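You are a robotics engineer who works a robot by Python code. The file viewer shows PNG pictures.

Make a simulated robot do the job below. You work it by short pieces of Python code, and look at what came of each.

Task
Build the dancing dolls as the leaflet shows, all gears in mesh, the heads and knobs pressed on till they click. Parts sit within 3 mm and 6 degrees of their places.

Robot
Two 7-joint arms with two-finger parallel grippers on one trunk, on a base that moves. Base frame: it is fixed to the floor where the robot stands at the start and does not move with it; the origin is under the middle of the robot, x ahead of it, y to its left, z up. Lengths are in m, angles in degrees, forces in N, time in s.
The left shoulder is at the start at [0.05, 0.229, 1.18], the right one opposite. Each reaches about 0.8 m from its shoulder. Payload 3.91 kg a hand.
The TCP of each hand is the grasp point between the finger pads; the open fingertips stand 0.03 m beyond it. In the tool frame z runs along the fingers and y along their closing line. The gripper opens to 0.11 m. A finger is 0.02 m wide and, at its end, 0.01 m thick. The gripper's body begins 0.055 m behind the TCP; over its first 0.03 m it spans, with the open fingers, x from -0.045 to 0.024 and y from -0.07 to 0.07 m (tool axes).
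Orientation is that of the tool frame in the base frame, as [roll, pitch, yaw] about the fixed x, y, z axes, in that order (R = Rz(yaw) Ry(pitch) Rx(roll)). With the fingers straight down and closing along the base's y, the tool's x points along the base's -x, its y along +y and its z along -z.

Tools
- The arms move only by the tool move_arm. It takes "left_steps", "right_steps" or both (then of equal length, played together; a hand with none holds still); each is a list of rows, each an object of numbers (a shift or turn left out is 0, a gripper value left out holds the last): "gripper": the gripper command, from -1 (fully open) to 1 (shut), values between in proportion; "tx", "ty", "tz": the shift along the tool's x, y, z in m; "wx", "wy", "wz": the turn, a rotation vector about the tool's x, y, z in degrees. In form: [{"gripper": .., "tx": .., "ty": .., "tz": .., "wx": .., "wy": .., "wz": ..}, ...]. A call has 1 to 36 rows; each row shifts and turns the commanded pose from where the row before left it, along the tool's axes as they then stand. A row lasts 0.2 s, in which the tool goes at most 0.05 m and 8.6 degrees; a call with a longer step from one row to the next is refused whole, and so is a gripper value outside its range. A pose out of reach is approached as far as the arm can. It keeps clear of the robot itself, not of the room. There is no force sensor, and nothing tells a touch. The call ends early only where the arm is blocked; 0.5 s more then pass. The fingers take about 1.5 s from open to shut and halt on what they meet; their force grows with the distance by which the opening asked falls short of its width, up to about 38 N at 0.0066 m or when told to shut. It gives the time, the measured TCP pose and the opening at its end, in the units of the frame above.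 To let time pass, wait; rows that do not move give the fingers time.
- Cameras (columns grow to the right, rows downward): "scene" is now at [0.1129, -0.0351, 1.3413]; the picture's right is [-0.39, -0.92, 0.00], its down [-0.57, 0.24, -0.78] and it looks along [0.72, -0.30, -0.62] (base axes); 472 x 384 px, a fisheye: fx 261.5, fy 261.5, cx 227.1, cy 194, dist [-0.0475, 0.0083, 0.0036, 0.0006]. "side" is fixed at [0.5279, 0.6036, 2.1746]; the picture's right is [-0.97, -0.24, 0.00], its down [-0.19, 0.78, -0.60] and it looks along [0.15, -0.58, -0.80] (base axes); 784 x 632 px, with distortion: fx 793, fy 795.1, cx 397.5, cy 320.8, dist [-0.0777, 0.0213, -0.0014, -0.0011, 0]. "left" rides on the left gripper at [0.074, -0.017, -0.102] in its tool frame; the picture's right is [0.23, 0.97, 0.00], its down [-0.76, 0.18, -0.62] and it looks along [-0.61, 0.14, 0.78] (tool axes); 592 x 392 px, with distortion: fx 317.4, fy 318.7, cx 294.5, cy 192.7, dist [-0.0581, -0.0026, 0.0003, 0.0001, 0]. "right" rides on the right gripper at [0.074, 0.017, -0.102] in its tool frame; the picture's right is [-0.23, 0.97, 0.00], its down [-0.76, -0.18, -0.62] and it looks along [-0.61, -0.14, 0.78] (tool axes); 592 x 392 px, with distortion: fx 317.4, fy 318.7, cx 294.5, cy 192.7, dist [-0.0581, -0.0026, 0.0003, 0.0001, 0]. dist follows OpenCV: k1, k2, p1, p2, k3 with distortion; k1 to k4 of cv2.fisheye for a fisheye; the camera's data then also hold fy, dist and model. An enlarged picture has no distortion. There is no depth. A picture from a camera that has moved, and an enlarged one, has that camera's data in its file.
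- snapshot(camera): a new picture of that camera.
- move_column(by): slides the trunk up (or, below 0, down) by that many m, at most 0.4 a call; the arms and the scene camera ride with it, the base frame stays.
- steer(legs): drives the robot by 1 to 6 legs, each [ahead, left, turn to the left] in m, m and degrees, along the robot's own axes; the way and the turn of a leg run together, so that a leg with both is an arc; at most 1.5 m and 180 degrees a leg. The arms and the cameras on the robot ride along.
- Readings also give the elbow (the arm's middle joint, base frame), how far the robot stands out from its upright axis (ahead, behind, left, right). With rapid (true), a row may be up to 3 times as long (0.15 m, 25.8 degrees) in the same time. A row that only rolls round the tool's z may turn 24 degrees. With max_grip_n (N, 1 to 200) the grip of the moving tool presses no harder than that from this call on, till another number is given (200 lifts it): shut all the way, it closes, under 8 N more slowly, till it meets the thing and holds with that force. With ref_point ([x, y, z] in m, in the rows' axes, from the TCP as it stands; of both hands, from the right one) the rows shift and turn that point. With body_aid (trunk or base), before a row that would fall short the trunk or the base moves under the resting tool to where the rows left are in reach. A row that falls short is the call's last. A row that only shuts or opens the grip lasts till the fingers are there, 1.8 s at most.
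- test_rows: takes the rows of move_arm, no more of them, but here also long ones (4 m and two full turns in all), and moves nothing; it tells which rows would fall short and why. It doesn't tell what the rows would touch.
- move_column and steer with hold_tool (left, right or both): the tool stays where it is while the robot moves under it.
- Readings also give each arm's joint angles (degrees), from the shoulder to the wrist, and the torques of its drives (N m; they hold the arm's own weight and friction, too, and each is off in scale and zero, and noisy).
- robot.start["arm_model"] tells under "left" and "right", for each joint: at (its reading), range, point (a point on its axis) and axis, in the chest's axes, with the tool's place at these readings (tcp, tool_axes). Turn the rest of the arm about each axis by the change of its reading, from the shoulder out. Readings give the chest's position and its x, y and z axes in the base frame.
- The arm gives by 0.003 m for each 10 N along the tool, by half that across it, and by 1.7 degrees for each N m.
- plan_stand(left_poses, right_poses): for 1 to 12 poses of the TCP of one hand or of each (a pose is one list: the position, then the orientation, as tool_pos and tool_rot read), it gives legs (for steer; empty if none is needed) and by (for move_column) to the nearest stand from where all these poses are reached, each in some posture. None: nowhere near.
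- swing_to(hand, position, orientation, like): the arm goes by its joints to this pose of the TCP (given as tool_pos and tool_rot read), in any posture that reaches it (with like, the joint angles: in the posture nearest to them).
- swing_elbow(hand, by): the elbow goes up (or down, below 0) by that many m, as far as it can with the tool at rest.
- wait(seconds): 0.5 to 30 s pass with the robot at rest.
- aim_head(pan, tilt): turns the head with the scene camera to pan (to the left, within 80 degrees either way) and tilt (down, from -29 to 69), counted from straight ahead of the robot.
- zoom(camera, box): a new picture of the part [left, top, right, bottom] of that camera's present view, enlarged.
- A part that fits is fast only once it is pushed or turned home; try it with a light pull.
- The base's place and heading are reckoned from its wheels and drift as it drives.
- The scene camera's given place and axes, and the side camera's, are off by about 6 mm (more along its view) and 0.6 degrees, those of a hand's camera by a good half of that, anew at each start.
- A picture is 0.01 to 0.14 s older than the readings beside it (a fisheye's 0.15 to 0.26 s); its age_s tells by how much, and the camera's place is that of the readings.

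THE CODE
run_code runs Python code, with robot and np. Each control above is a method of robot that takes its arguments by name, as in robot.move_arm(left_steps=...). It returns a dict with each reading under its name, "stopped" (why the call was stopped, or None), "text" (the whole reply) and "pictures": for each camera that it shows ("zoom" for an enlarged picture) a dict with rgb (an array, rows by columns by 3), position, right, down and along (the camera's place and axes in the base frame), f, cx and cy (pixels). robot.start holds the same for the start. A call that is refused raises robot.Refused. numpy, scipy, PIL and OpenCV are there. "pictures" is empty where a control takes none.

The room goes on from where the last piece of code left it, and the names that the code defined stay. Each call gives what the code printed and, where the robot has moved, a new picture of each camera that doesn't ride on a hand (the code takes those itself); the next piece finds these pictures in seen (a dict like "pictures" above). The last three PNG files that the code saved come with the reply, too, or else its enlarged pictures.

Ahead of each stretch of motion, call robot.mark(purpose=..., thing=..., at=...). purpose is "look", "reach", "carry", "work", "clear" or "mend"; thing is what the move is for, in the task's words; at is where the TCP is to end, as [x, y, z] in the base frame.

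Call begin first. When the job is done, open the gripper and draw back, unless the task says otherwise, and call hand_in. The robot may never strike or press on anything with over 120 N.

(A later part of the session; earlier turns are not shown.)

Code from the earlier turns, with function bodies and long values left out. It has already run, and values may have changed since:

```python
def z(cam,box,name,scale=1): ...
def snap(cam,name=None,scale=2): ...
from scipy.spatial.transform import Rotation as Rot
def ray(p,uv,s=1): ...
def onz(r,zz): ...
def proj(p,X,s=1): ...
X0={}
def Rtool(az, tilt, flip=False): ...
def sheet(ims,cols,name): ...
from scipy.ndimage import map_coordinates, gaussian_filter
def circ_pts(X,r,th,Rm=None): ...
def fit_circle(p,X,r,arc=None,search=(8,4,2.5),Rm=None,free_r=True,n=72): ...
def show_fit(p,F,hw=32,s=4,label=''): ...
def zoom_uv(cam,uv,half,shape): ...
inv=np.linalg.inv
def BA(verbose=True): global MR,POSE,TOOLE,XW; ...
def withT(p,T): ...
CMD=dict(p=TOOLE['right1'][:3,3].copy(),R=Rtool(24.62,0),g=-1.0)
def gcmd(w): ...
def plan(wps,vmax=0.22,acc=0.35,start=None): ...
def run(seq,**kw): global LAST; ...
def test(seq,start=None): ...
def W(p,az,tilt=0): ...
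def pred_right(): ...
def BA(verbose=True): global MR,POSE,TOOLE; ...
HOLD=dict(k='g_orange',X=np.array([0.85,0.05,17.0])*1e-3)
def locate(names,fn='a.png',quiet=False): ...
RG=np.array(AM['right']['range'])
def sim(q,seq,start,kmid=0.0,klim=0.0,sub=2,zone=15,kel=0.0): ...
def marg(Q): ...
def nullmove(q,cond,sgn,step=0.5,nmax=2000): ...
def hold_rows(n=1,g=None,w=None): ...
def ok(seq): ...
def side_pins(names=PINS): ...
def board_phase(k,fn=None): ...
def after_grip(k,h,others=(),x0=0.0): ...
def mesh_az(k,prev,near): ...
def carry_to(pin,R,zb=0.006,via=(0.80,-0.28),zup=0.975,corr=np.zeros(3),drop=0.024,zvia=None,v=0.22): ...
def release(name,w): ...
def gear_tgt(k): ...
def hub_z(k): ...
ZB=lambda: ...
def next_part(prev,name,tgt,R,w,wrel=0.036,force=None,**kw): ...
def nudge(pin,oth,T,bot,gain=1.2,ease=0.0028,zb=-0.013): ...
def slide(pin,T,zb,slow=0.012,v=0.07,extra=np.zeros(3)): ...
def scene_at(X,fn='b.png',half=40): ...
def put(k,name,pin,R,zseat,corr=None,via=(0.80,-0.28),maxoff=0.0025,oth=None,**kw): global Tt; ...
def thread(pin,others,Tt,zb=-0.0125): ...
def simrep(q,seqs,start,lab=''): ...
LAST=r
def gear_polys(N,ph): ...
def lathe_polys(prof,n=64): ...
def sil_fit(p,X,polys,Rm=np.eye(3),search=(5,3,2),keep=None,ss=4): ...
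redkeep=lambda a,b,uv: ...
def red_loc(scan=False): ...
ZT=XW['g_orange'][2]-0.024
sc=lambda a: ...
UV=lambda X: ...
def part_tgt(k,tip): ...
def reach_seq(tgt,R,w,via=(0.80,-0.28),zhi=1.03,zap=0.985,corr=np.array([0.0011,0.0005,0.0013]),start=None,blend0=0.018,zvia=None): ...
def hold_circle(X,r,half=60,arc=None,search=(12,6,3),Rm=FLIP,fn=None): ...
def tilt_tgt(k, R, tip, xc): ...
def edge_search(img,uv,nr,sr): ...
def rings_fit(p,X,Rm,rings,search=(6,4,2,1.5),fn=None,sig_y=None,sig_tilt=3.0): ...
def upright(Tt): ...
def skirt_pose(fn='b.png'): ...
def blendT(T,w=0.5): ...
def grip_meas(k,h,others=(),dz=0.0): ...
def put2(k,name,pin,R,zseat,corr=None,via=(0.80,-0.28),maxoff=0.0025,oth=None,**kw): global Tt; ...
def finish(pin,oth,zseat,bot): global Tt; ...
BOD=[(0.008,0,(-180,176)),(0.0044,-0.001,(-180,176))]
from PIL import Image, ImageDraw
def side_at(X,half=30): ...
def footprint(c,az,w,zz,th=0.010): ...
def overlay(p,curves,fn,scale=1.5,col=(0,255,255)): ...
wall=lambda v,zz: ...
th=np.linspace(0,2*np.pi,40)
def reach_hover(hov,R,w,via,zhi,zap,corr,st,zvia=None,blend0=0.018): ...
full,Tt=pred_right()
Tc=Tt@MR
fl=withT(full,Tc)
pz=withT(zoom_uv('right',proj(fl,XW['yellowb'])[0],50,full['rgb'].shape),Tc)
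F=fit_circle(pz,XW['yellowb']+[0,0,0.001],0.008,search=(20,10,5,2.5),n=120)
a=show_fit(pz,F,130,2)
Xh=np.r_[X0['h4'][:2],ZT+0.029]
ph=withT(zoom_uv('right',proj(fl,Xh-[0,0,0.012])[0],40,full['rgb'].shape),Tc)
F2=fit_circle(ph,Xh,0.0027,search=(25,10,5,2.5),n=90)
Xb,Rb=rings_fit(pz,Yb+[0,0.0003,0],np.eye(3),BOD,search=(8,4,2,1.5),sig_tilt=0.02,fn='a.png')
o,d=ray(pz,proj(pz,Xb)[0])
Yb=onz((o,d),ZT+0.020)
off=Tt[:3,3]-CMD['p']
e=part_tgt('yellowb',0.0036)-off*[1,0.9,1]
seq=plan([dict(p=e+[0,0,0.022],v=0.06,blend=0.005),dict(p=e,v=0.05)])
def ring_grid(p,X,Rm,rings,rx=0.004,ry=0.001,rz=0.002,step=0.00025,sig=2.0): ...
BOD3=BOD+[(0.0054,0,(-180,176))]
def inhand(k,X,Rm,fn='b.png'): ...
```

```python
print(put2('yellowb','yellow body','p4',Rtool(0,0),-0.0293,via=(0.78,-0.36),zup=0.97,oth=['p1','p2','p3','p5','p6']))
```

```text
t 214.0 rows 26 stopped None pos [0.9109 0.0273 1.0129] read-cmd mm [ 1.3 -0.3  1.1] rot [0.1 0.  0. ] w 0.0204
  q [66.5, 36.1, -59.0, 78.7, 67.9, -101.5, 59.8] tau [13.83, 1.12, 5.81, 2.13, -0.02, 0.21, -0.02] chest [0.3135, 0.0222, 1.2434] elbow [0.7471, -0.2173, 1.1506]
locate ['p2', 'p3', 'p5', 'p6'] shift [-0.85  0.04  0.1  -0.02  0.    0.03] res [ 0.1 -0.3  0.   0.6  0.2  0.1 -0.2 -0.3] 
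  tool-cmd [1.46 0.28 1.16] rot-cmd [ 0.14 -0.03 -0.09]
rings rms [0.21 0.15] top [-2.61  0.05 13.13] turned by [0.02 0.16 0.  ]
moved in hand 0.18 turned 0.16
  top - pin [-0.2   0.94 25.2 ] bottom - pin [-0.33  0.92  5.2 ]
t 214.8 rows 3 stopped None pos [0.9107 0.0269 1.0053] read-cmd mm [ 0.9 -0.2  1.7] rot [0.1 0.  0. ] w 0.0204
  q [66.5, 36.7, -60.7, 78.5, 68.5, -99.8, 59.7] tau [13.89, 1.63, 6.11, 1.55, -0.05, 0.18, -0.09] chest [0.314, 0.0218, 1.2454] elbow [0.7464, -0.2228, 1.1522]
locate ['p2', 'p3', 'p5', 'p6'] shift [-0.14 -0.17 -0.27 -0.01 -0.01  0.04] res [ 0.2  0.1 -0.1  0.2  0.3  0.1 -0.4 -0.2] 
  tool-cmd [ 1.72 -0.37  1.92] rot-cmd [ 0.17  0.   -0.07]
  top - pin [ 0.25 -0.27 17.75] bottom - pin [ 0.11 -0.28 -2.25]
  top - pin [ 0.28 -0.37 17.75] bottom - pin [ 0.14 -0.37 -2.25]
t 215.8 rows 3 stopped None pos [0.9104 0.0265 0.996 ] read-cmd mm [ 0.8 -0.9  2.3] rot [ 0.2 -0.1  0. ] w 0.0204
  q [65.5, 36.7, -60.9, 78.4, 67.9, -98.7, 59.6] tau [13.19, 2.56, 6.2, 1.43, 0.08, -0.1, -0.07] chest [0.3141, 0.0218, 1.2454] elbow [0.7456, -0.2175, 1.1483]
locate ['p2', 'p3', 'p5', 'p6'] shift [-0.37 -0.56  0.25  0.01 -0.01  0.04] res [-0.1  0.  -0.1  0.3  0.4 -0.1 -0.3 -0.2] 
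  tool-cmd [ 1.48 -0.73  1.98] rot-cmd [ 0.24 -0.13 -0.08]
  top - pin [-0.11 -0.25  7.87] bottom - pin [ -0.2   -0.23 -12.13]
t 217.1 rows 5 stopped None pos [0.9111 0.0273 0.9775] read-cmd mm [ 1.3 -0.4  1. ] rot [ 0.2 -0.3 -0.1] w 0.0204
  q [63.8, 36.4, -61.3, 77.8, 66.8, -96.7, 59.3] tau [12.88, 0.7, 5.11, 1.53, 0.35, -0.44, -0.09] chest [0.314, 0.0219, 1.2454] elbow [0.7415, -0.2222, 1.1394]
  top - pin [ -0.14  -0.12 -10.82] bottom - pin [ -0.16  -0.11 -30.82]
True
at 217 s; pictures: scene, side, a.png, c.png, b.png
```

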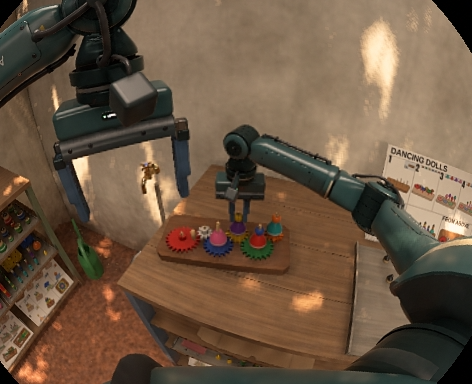

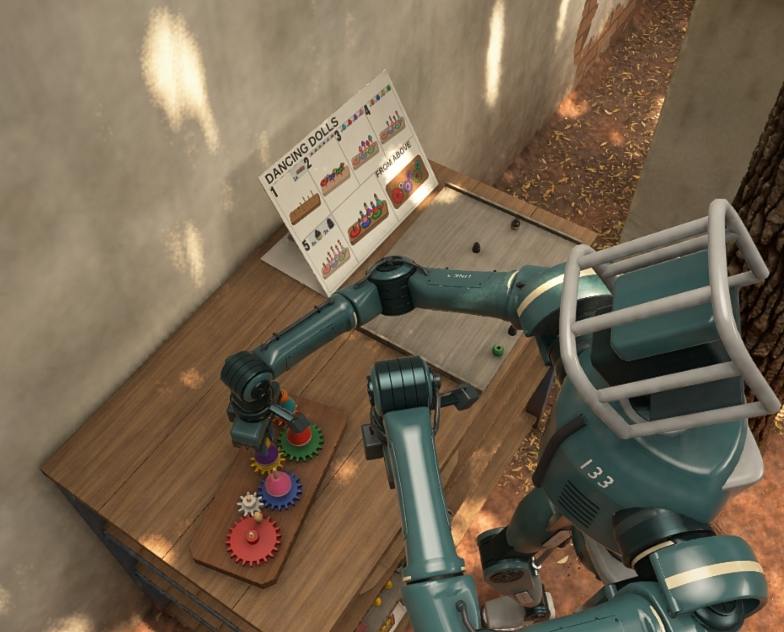

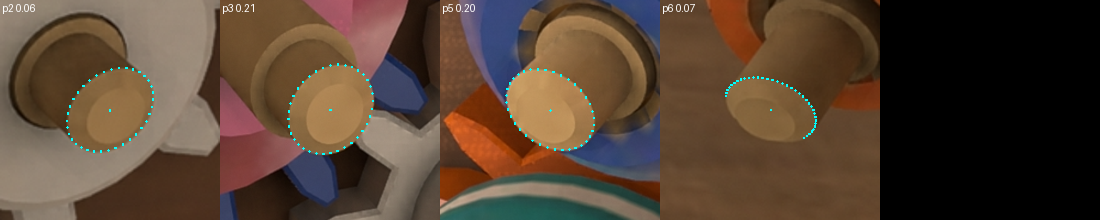

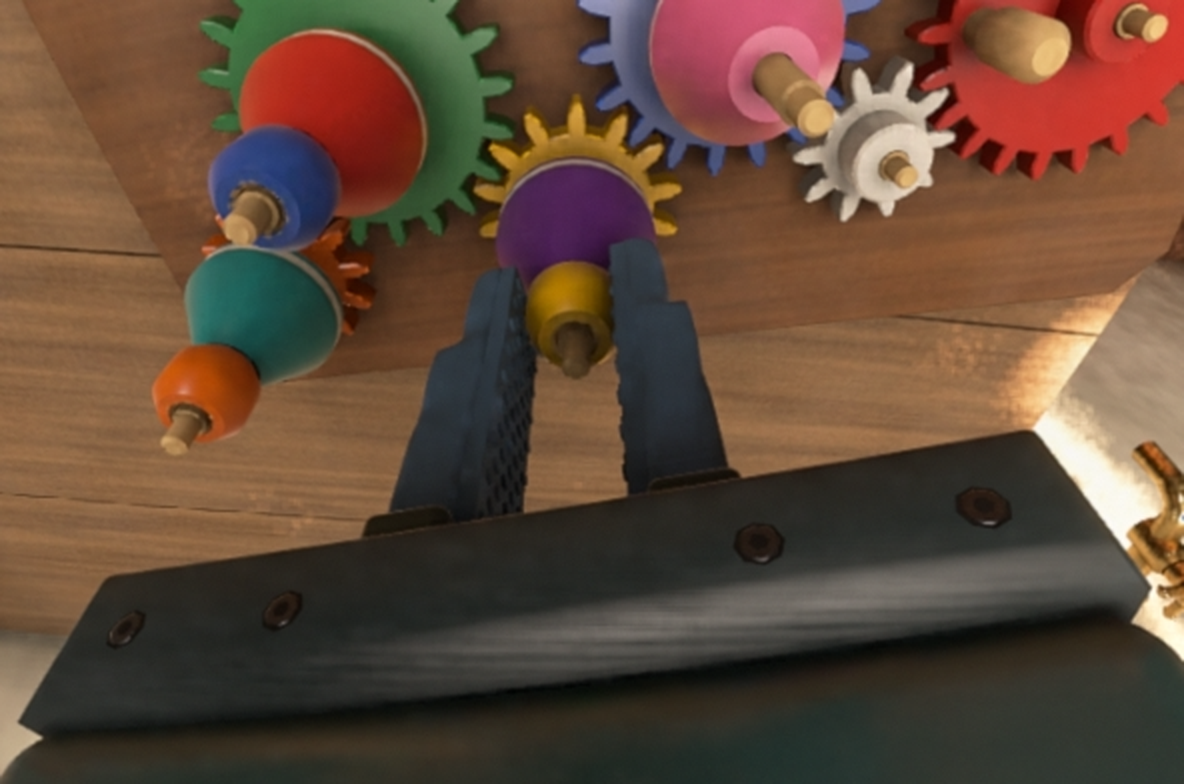

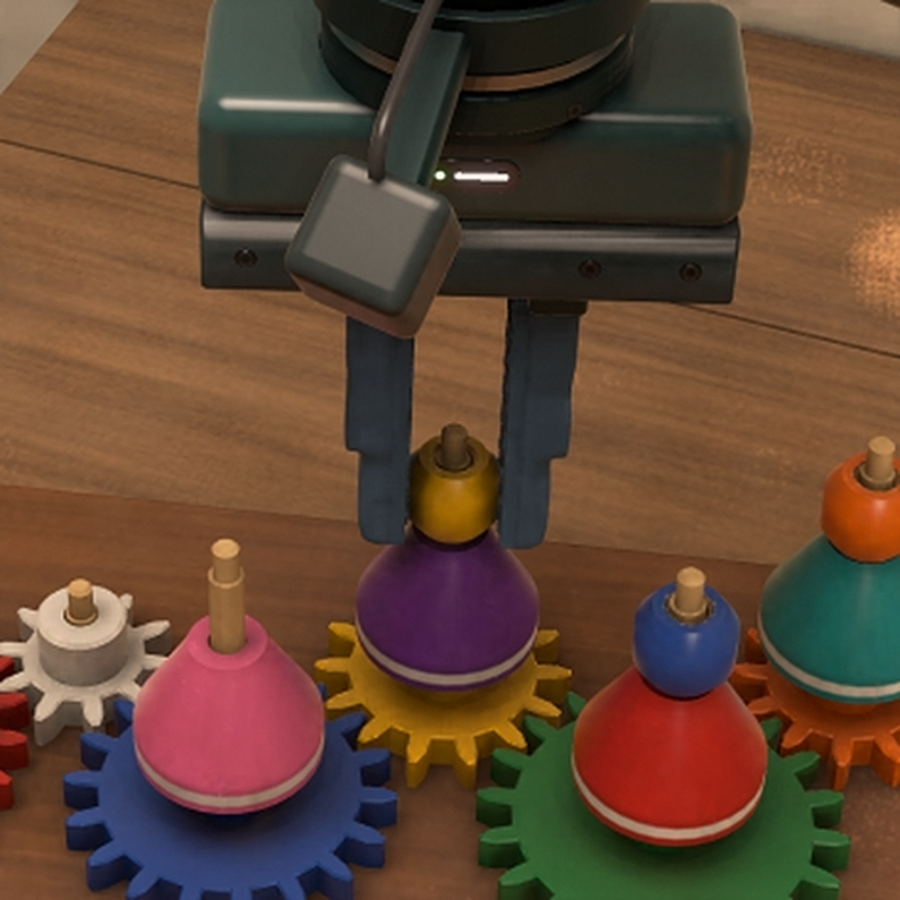

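```python
print(RG)
q0=LAST['right_joint angles']; st=dict(CMD,g=gcmd(0.034))
def trial(k,az,tilt,pin,azp,via,zap,zvia,xc=0.0,show=True,tip=0.003,zhi=1.035,viab=None):
    R=Rtool(az,tilt); tgt=tilt_tgt(k,R,tip,xc)
    seq=reach_seq(tgt,R,0.036,via=via,zhi=zhi,zap=zap,zvia=zvia,start=st,corr=np.array([0.001,-0.001,0.001]))
    qs=sim(q0,seq,CMD,0.003,0.15); o=ok(seq)
    e=XW[pin]+[0,0,0.04]; Rp=Rtool(azp,tilt)
    back=plan([dict(p=[*seq[-1]['p'][:2],zap],blend=0.04),dict(p=[*(viab or via),zvia or 1.05],blend=0.14),dict(p=e+[0,0,0.03],R=Rp,blend=0.02),dict(p=e)],start=seq[-1])
    q2=sim(qs[-1],back,seq[-1],0.003,0.15)
    print(az,tilt,len(seq),o,'end',np.round(qs[-1]),'maxJ2',np.round(np.r_[qs,q2][:,1].max()),'maxJ4',np.round(np.r_[qs,q2][:,3].max()),'back',np.round(q2[-1]),'maxstep',np.round(np.abs(np.diff(np.r_[qs,q2],axis=0)).max()))
    return seq,qs,q2
for az,tilt in [(-57,-15),(-57,-20),(-40,-15),(-40,-20),(-30,-20),(-20,-25)]:
    trial('greenb',az,tilt,'p3',10,(0.72,-0.27),0.945,1.01)
```

```text
[[ -66.  170.]
 [ -23.  147.]
 [-147.  147.]
 [   2.  144.]
 [-164.  164.]
 [-115.  115.]
 [-172.  172.]]
-57 -15 20 True end [  32.  120. -102.  132.   93.  -24.   78.] maxJ2 129.0 maxJ4 136.0 back [  71.   26.  -64.   66.   79. -108.   52.] maxstep 12.0
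-57 -20 20 True end [  35.  120. -103.  128.  109.  -28.   62.] maxJ2 128.0 maxJ4 132.0 back [  74.   24.  -68.   60.   85. -109.   49.] maxstep 12.0
-40 -15 20 True end [ 31. 118. -99. 132.  89. -30.  68.] maxJ2 127.0 maxJ4 136.0 back [  71.   26.  -64.   66.   79. -108.   52.] maxstep 12.0
-40 -20 20 True end [ 32. 117. -98. 128. 102. -34.  56.] maxJ2 125.0 maxJ4 132.0 back [  74.   24.  -68.   60.   85. -109.   49.] maxstep 12.0
-30 -20 20 True end [ 30. 116. -95. 129.  98. -37.  53.] maxJ2 124.0 maxJ4 133.0 back [  74.   24.  -68.   60.   85. -109.   49.] maxstep 11.0
-20 -25 20 True end [ 29. 113. -90. 126. 101. -45.  44.] maxJ2 120.0 maxJ4 130.0 back [  77.   22.  -73.   53.   91. -110.   46.] maxstep 10.0
at 217 s; pictures: scene, side
```

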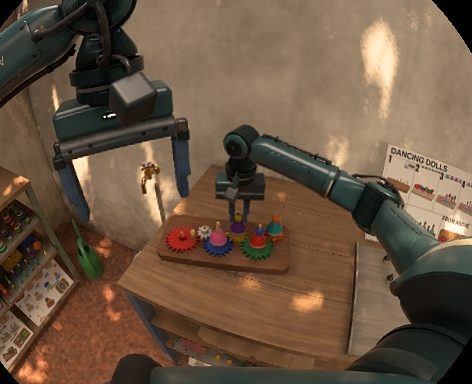

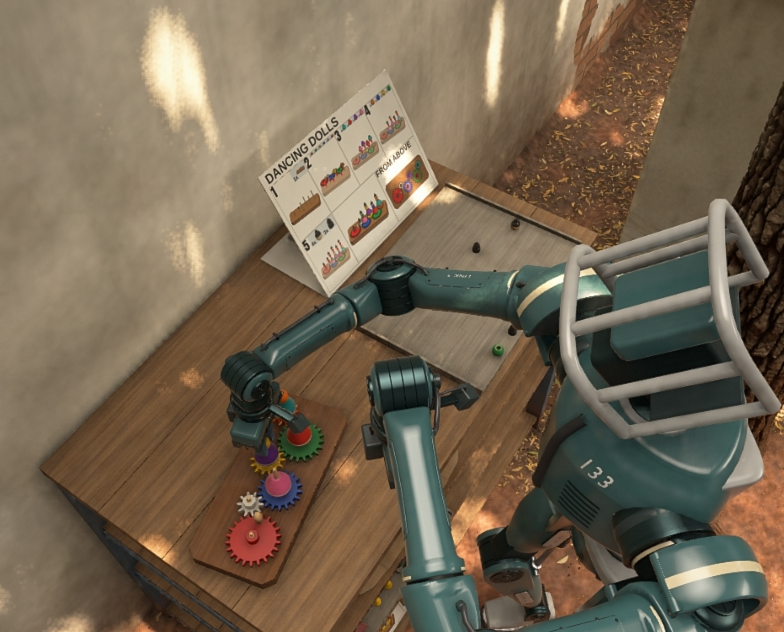

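```python
for az,tilt in [(-50,-10),(-50,-12),(-45,-13)]:
    seq,qs,q2=trial('greenb',az,tilt,'p3',10,(0.72,-0.27),0.945,1.01); print(np.round(q2[:,5].min()))
    tg=tilt_tgt('greenb',Rtool(az,tilt),0.003,0.0)
    test([W(CMD['p']+[0,0,0.055],0),W([0.72,-0.27,1.01],-30,tilt*0.6),W([*tg[:2],0.945],az,tilt),W(tg,az,tilt),W([*tg[:2],0.945],az,tilt),W([0.72,-0.27,1.04],-25,tilt),W([0.877,0.077,1.05],10,tilt),W([0.877,0.077,0.975],10,tilt)])
print(np.round(qs[::2])); print(np.round(q2[::2]))
```

```text
-50 -10 20 True end [  34.  120. -103.  135.   73.  -27.   91.] maxJ2 129.0 maxJ4 140.0 back [  69.   27.  -61.   72.   74. -107.   54.] maxstep 13.0
-112.0
8 every row is in reach
-50 -12 20 True end [  32.  120. -102.  134.   80.  -26.   84.] maxJ2 129.0 maxJ4 138.0 back [  70.   27.  -62.   69.   76. -108.   53.] maxstep 12.0
-113.0
8 every row is in reach
-45 -13 20 True end [  32.  119. -101.  133.   83.  -28.   77.] maxJ2 128.0 maxJ4 138.0 back [  70.   26.  -63.   68.   77. -108.   53.] maxstep 12.0
-113.0
8 every row is in reach
[[  64.   36.  -61.   78.   67.  -98.   59.]
 [  68.   37.  -59.   79.   69. -103.   60.]
 [  65.   44.  -57.   90.   72. -104.   64.]
 [  56.   60.  -52.  105.   79. -101.   72.]
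 [  46.   79.  -49.  117.   88.  -91.   77.]
 [  39.  101.  -54.  124.   98.  -74.   75.]
 [  37.  118.  -69.  131.  102.  -57.   72.]
 [  35.  126.  -86.  136.   99.  -42.   70.]
 [  33.  126.  -97.  137.   91.  -32.   71.]
 [  32.  120. -100.  134.   84.  -28.   76.]]
[[  32.  121. -100.  134.   85.  -28.   76.]
 [  33.  127.  -91.  137.   96.  -37.   67.]
 [  35.  121.  -73.  132.  104.  -53.   65.]
 [  35.  106.  -55.  124.  104.  -71.   67.]
 [  38.   84.  -43.  117.   96.  -92.   71.]
 [  49.   62.  -45.  108.   87. -107.   70.]
 [  60.   46.  -51.   95.   82. -113.   64.]
 [  68.   33.  -57.   79.   79. -113.   57.]
 [  71.   27.  -61.   69.   77. -110.   53.]
 [  70.   26.  -63.   68.   77. -108.   53.]]
at 217 s; pictures: scene, side
```

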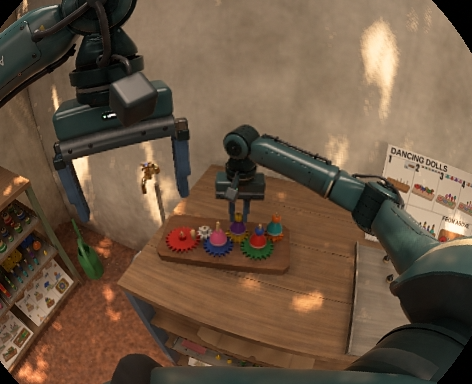

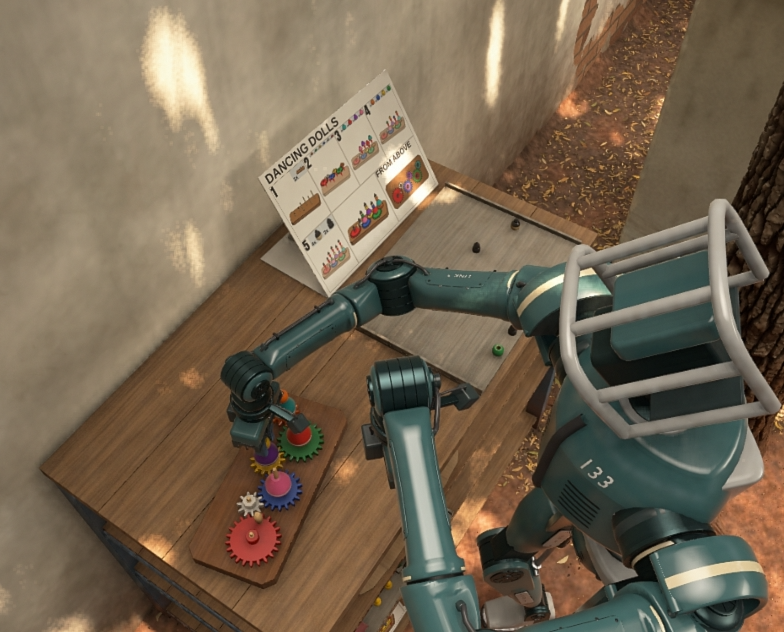

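```python
Rg=Rtool(-50,-11); tgt=tilt_tgt('greenb',Rg,0.0022,0.0005)
next_part('yellow body','green body',tgt,Rg,0.037,wrel=0.037,via=(0.72,-0.27),zhi=1.035,zvia=1.01,zap=0.95,corr=np.array([0.001,-0.001,0.001]))
grip_meas('greenb',0.020,dz=0.001); snap('right','c.png')
```

```text
t 217.9 rows 1 stopped None pos [0.91   0.0261 0.9778] read-cmd mm [ 0.2 -1.6  1.3] rot [ 0.2  0.3 -0.1] w 0.0366
  q [63.8, 36.3, -61.3, 77.5, 67.1, -96.8, 59.2] tau [14.7, 0.77, 6.1, 1.68, 0.01, 0.12, -0.06] chest [0.314, 0.0218, 1.2454] elbow [0.7397, -0.2204, 1.1397]
t 223.2 rows 21 stopped None pos [ 0.5585 -0.3196  0.9015] read-cmd mm [2.2 1.7 1.2] rot [ 0.36  0.04 -0.14] w 0.0217
  q [35.9, 120.1, -104.1, 134.4, 77.8, -28.0, 85.9] tau [-2.61, 7.35, 2.1, 0.99, -0.02, 0.17, -0.03] chest [0.3138, 0.0206, 1.2463] elbow [0.4945, -0.4544, 1.3576]
tool-cmd [2.26 1.45 1.33] expected [ 2.33  0.   14.63]
rings rms [0.16 0.14] top [ 3.08 -0.15 15.32] turned by [-0.7  -0.   -0.14]
in hand [ 3.08 -0.15 15.32] [-0.1954  0.01    0.9807]
at 223 s; pictures: scene, side, b.png, c.png
```

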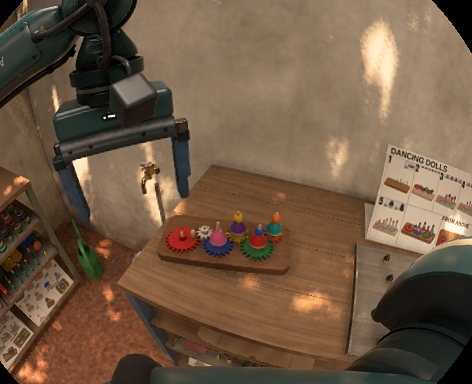

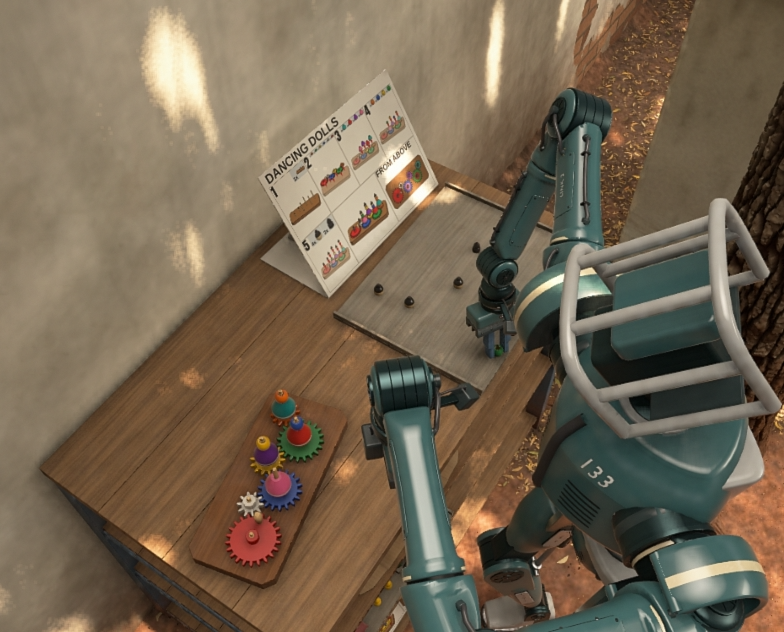

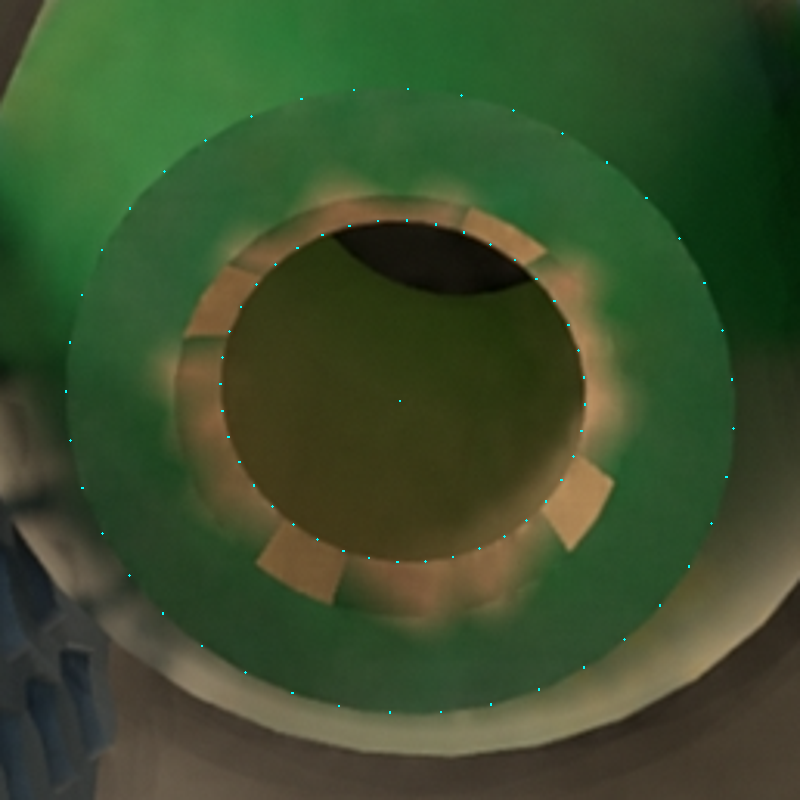

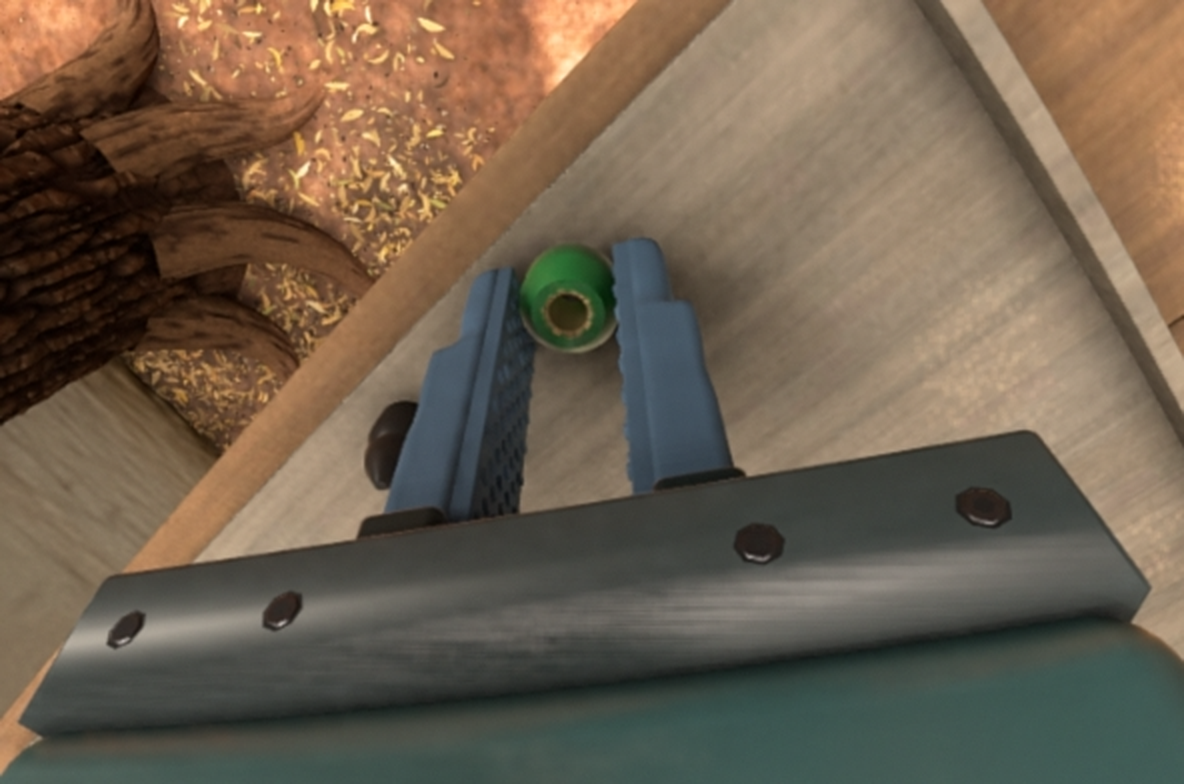

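```python
def Rup(az,tilt,gain=1.0):
    R=Rtool(az,tilt); a=R.apply(HOLD['ax']); return Rot.from_rotvec(np.cross(a,[0,0,-1.])*gain)*R
Rp=Rup(10,-11,0.7); print(Rp.apply(HOLD['ax']))
print(put2('greenb','green body','p3',Rp,-0.0293,via=(0.72,-0.25),zup=0.945,zvia=1.035,oth=['p1','p2','p4','p5','p6']))
```

```text
[ 0.0009  0.0032 -1.    ]
t 227.7 rows 21 stopped None pos [0.8787 0.0773 1.0146] read-cmd mm [ 0.9 -1.5  1.3] rot [ 0.22 -0.05 -0.16] w 0.0217
  q [76.1, 28.8, -73.4, 69.2, 84.0, -101.4, 54.0] tau [14.92, 0.49, 6.09, 1.23, 0.12, 0.11, -0.03] chest [0.3129, 0.0219, 1.2445] elbow [0.7604, -0.1701, 1.1827]
locate ['p1', 'p2', 'p4', 'p5', 'p6'] shift [-0.45  0.14  0.12  0.02 -0.    0.01] res [-0.2  0.1 -0.  -0.2  0.4  0.3  0.2  0.1 -0.3 -0.2] 
  tool-cmd [ 0.57 -1.15  1.21] rot-cmd [ 0.2  -0.06 -0.23]
rings rms [0.13 0.15] top [ 3.16 -0.09 15.14] turned by [-0.03 -0.01 -0.01]
moved in hand 0.2 turned 0.03
  top - pin [-1.29 -0.5  25.59] bottom - pin [-1.25 -0.36  5.59]
t 228.6 rows 3 stopped None pos [0.8798 0.0773 1.006 ] read-cmd mm [ 1.3 -1.6  1.3] rot [ 0.22 -0.05 -0.26] w 0.0217
  q [75.4, 28.5, -73.6, 68.5, 83.4, -100.6, 53.5] tau [14.88, -0.57, 5.82, 0.53, 0.08, 0.12, -0.05] chest [0.3129, 0.0218, 1.2445] elbow [0.7586, -0.1707, 1.1785]
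locate ['p1', 'p2', 'p4', 'p5', 'p6'] shift [ 0.46 -0.15  0.06  0.02  0.01  0.02] res [-0.3 -0.   0.3 -0.2  0.1  0.2  0.2  0.1 -0.4 -0.2] 
  tool-cmd [ 0.69 -0.85  1.26] rot-cmd [ 0.2  -0.02 -0.25]
  top - pin [-0.42 -0.06 17.05] bottom - pin [-0.39  0.08 -2.95]
  top - pin [ 0.02  0.04 17.05] bottom - pin [ 0.05  0.18 -2.95]
t 229.7 rows 3 stopped None pos [0.8795 0.0778 0.9968] read-cmd mm [ 1.  -0.9  1.3] rot [ 0.12 -0.07 -0.14] w 0.0217
  q [74.5, 28.3, -73.8, 68.0, 82.8, -99.7, 53.1] tau [14.96, 0.6, 6.03, 1.41, 0.08, 0.12, -0.01] chest [0.3129, 0.0219, 1.2445] elbow [0.7564, -0.1689, 1.1695]
locate ['p1', 'p2', 'p4', 'p5', 'p6'] shift [-0.39  0.4  -0.47 -0.04 -0.03  0.08] res [-0.1  0.5  0.4 -0.1  0.2  0.3  0.1  0.2 -0.5 -0.7] 
  tool-cmd [ 1.23 -0.61  1.19] rot-cmd [ 0.18 -0.09 -0.23]
  top - pin [ 0.09 -0.    7.73] bottom - pin [  0.14   0.13 -12.27]
t 231.0 rows 5 stopped None pos [0.8787 0.0785 0.9792] read-cmd mm [ 0.4 -0.1  0.8] rot [ 0.22 -0.05 -0.16] w 0.0217
  q [73.4, 28.2, -75.4, 67.1, 82.7, -97.3, 52.4] tau [14.72, -0.29, 5.7, 0.9, 0.08, -0.12, -0.09] chest [0.3137, 0.0212, 1.2465] elbow [0.7567, -0.1693, 1.1711]
  top - pin [-0.54  0.09 -9.23] bottom - pin [ -0.51   0.23 -29.23]
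True
at 231 s; pictures: scene, side, a.png, c.png, b.png
```

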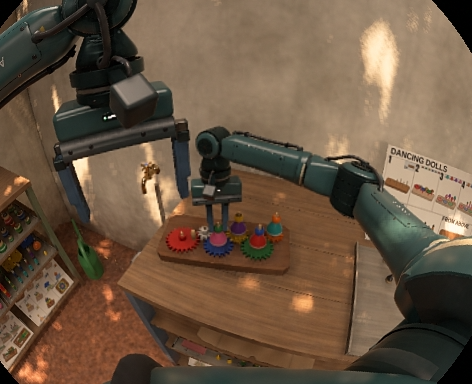

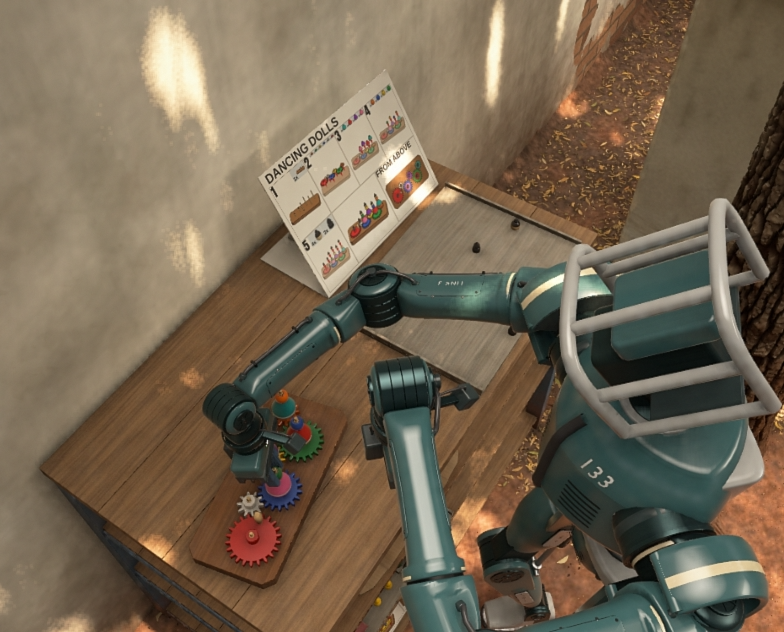

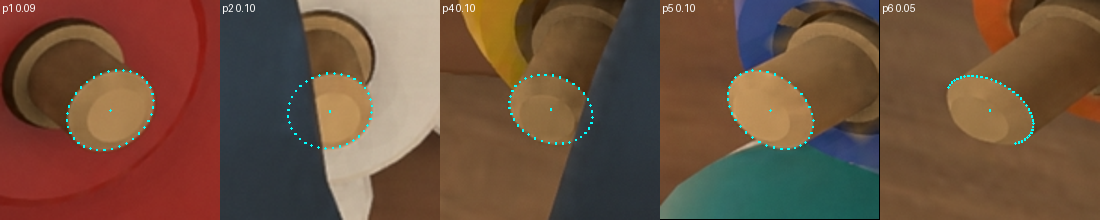

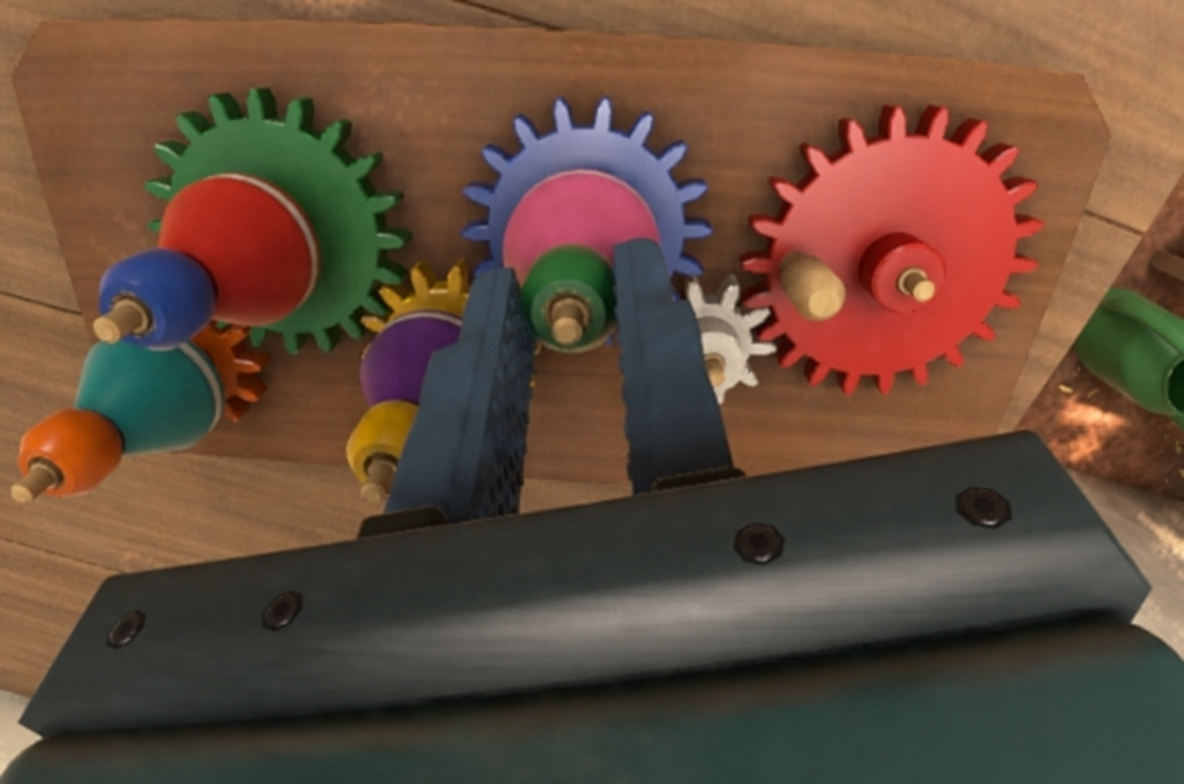

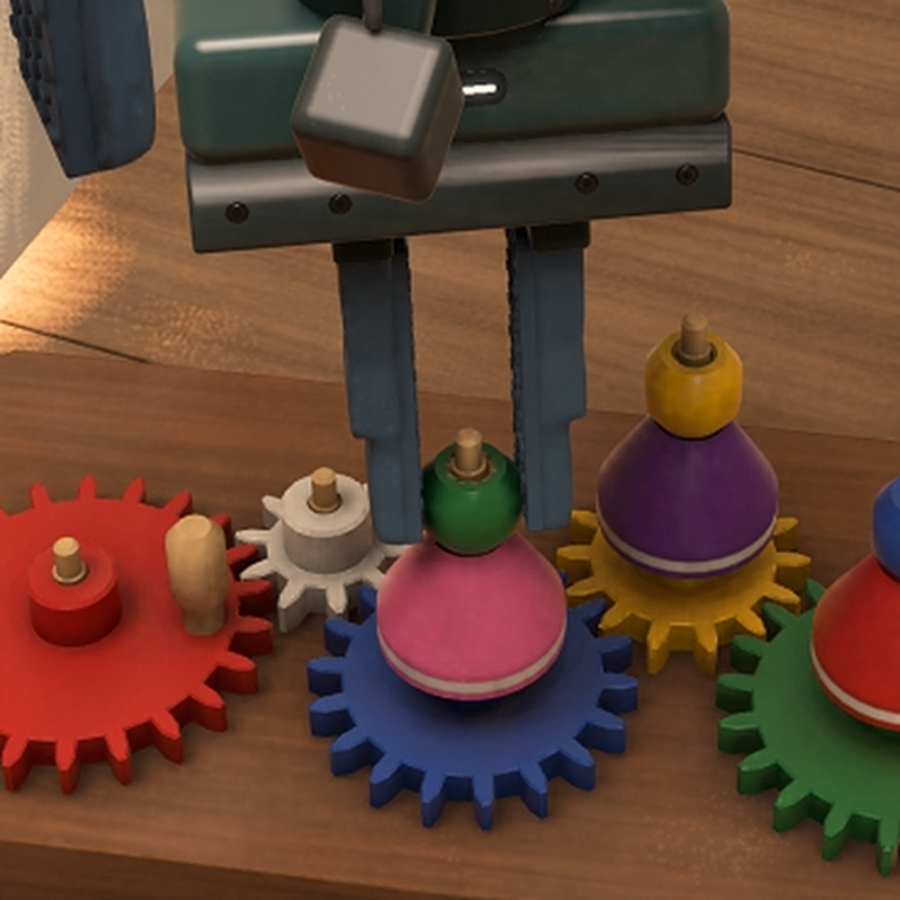

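```python
z('side',[315,205,375,285],'a.png',1.4)
z('side',[345,145,435,250],'b.png',1.4)
ims=[]
for k in ['h1','h2','h3','h4','k1','k2']:
    p=side_at(X0[k]-[0,0,0.014],14); ims.append(Image.fromarray(p['rgb']).resize((392,316),Image.LANCZOS))
sheet(ims,3,'c.png')
```

```text
7.95 times; it has an f, cx and cy of its own
6.04 times; it has an f, cx and cy of its own
at 231 s; pictures: a.png, b.png, c.png
```

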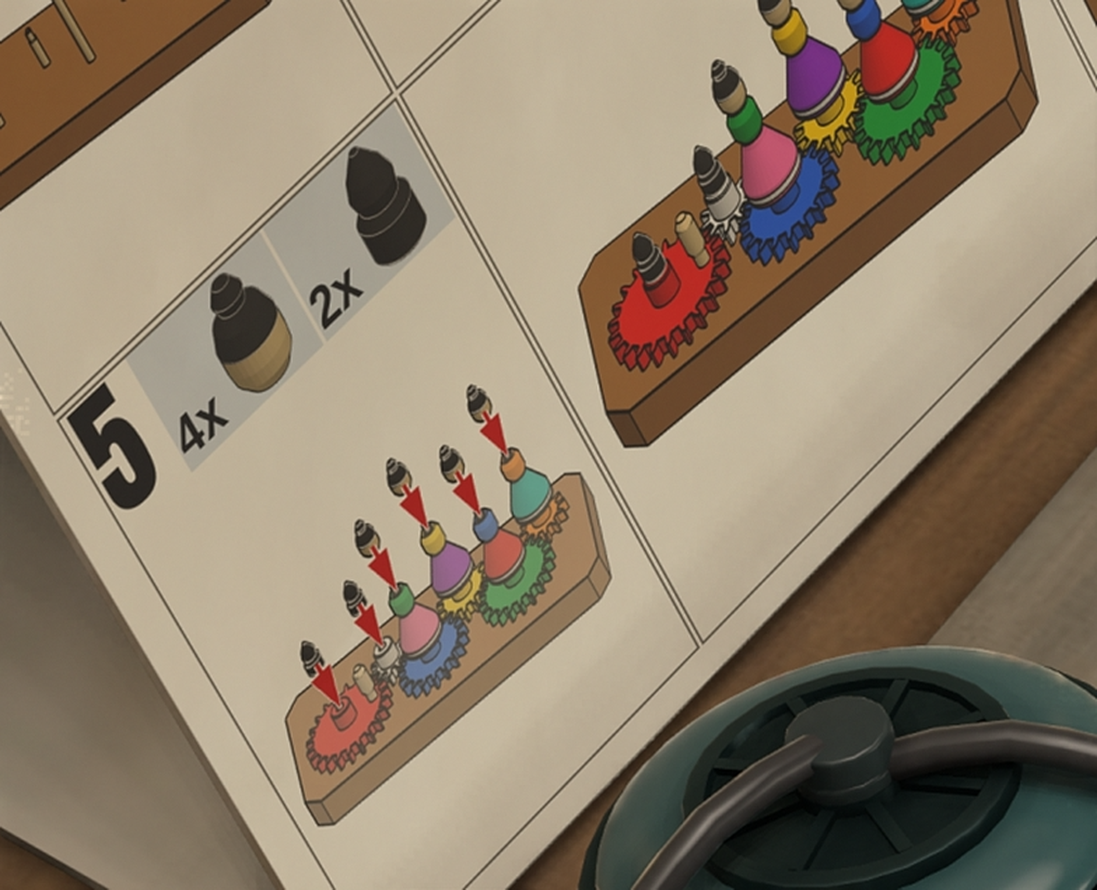

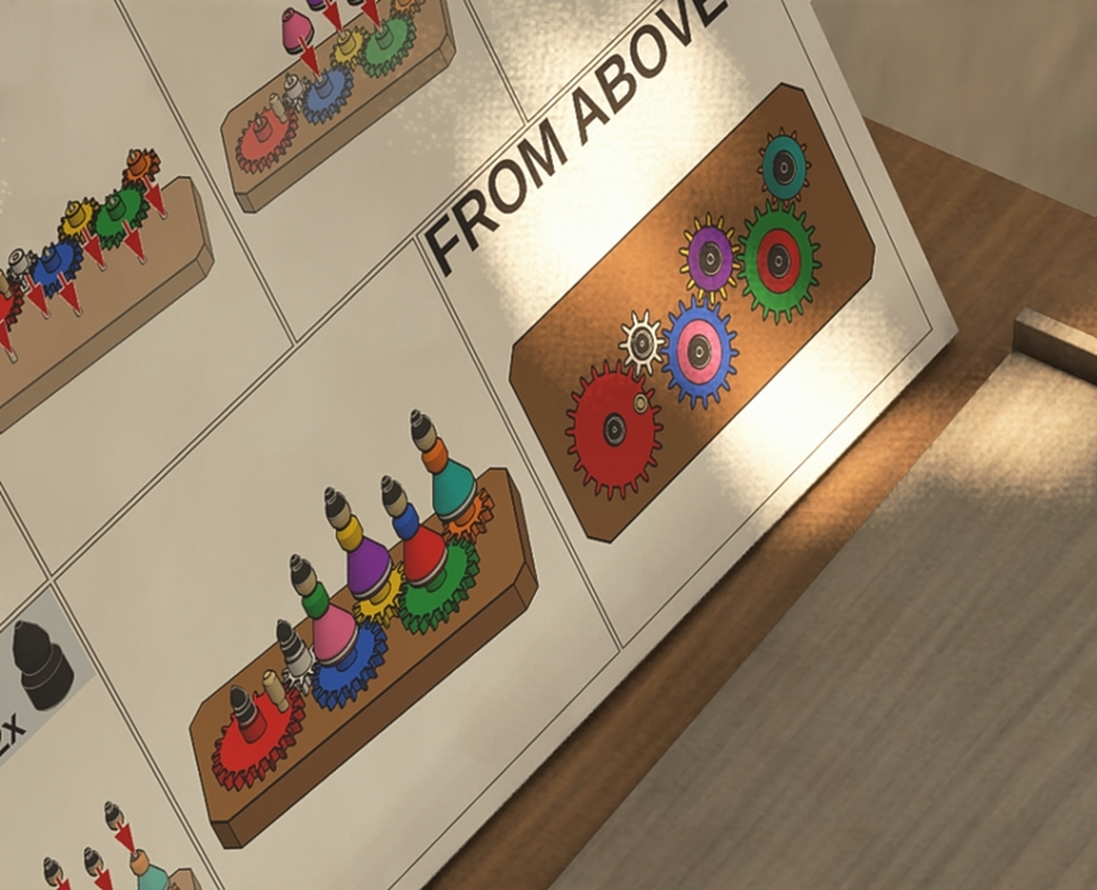

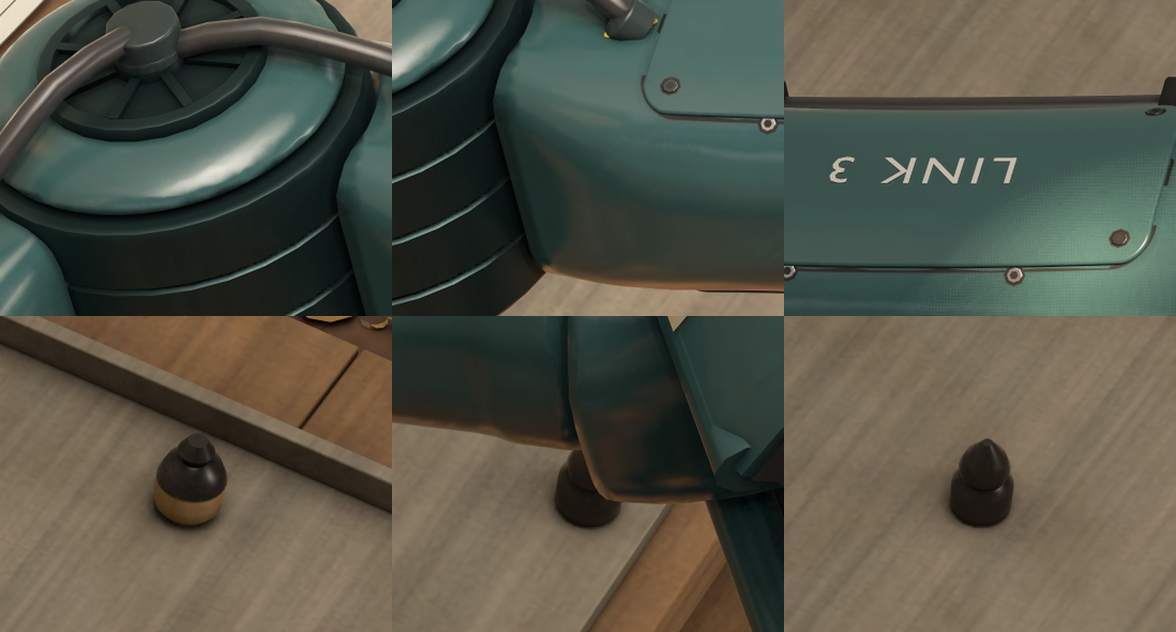

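```python
Tt=locate(['p1','p2','p3','p4','p5','p6']); Tc=Tt@MR; full=snap('right'); fl=withT(full,Tc)
Xh=np.array([0.887,0.143,0.929]); p=withT(zoom_uv('right',proj(fl,Xh)[0],30,full['rgb'].shape),Tc)
Image.fromarray(p['rgb']).resize((888,588),Image.LANCZOS).save('a.png'); PHN=p
ps=withT(scene_at(Xh,'b.png',10),POSE['scene1']); PHS=ps; print(p['rgb'].shape,ps['rgb'].shape,proj(p,Xh),proj(ps,Xh))
pk=side_at(X0['k2']-[0,0,0.013],9); PK2=pk
prof=[(0.009,0),(0.009,0.009),(0.0055,0.012),(0.0072,0.017),(0.001,0.027)]
overlay(pk,[circ_pts(np.r_[X0['k2'][:2],ZT+zz],r_,th) for r_,zz in prof],'c.png',1.2)
```

```text
locate ['p1', 'p2', 'p3', 'p4', 'p5'] shift [-0.44 -0.62 -0.19  0.   -0.01  0.03] res [-0.2  0.3  0.1  0.   0.   0.1 -0.1  0.  -0.  -0.1] 
  tool-cmd [ 1.33 -0.92  1.37] rot-cmd [ 0.19 -0.05 -0.26]
(393, 592, 3) (472, 472, 3) [[297.4909 200.8731]] [[243.5968 241.5312]]
at 231 s; pictures: a.png, b.png, c.png
```

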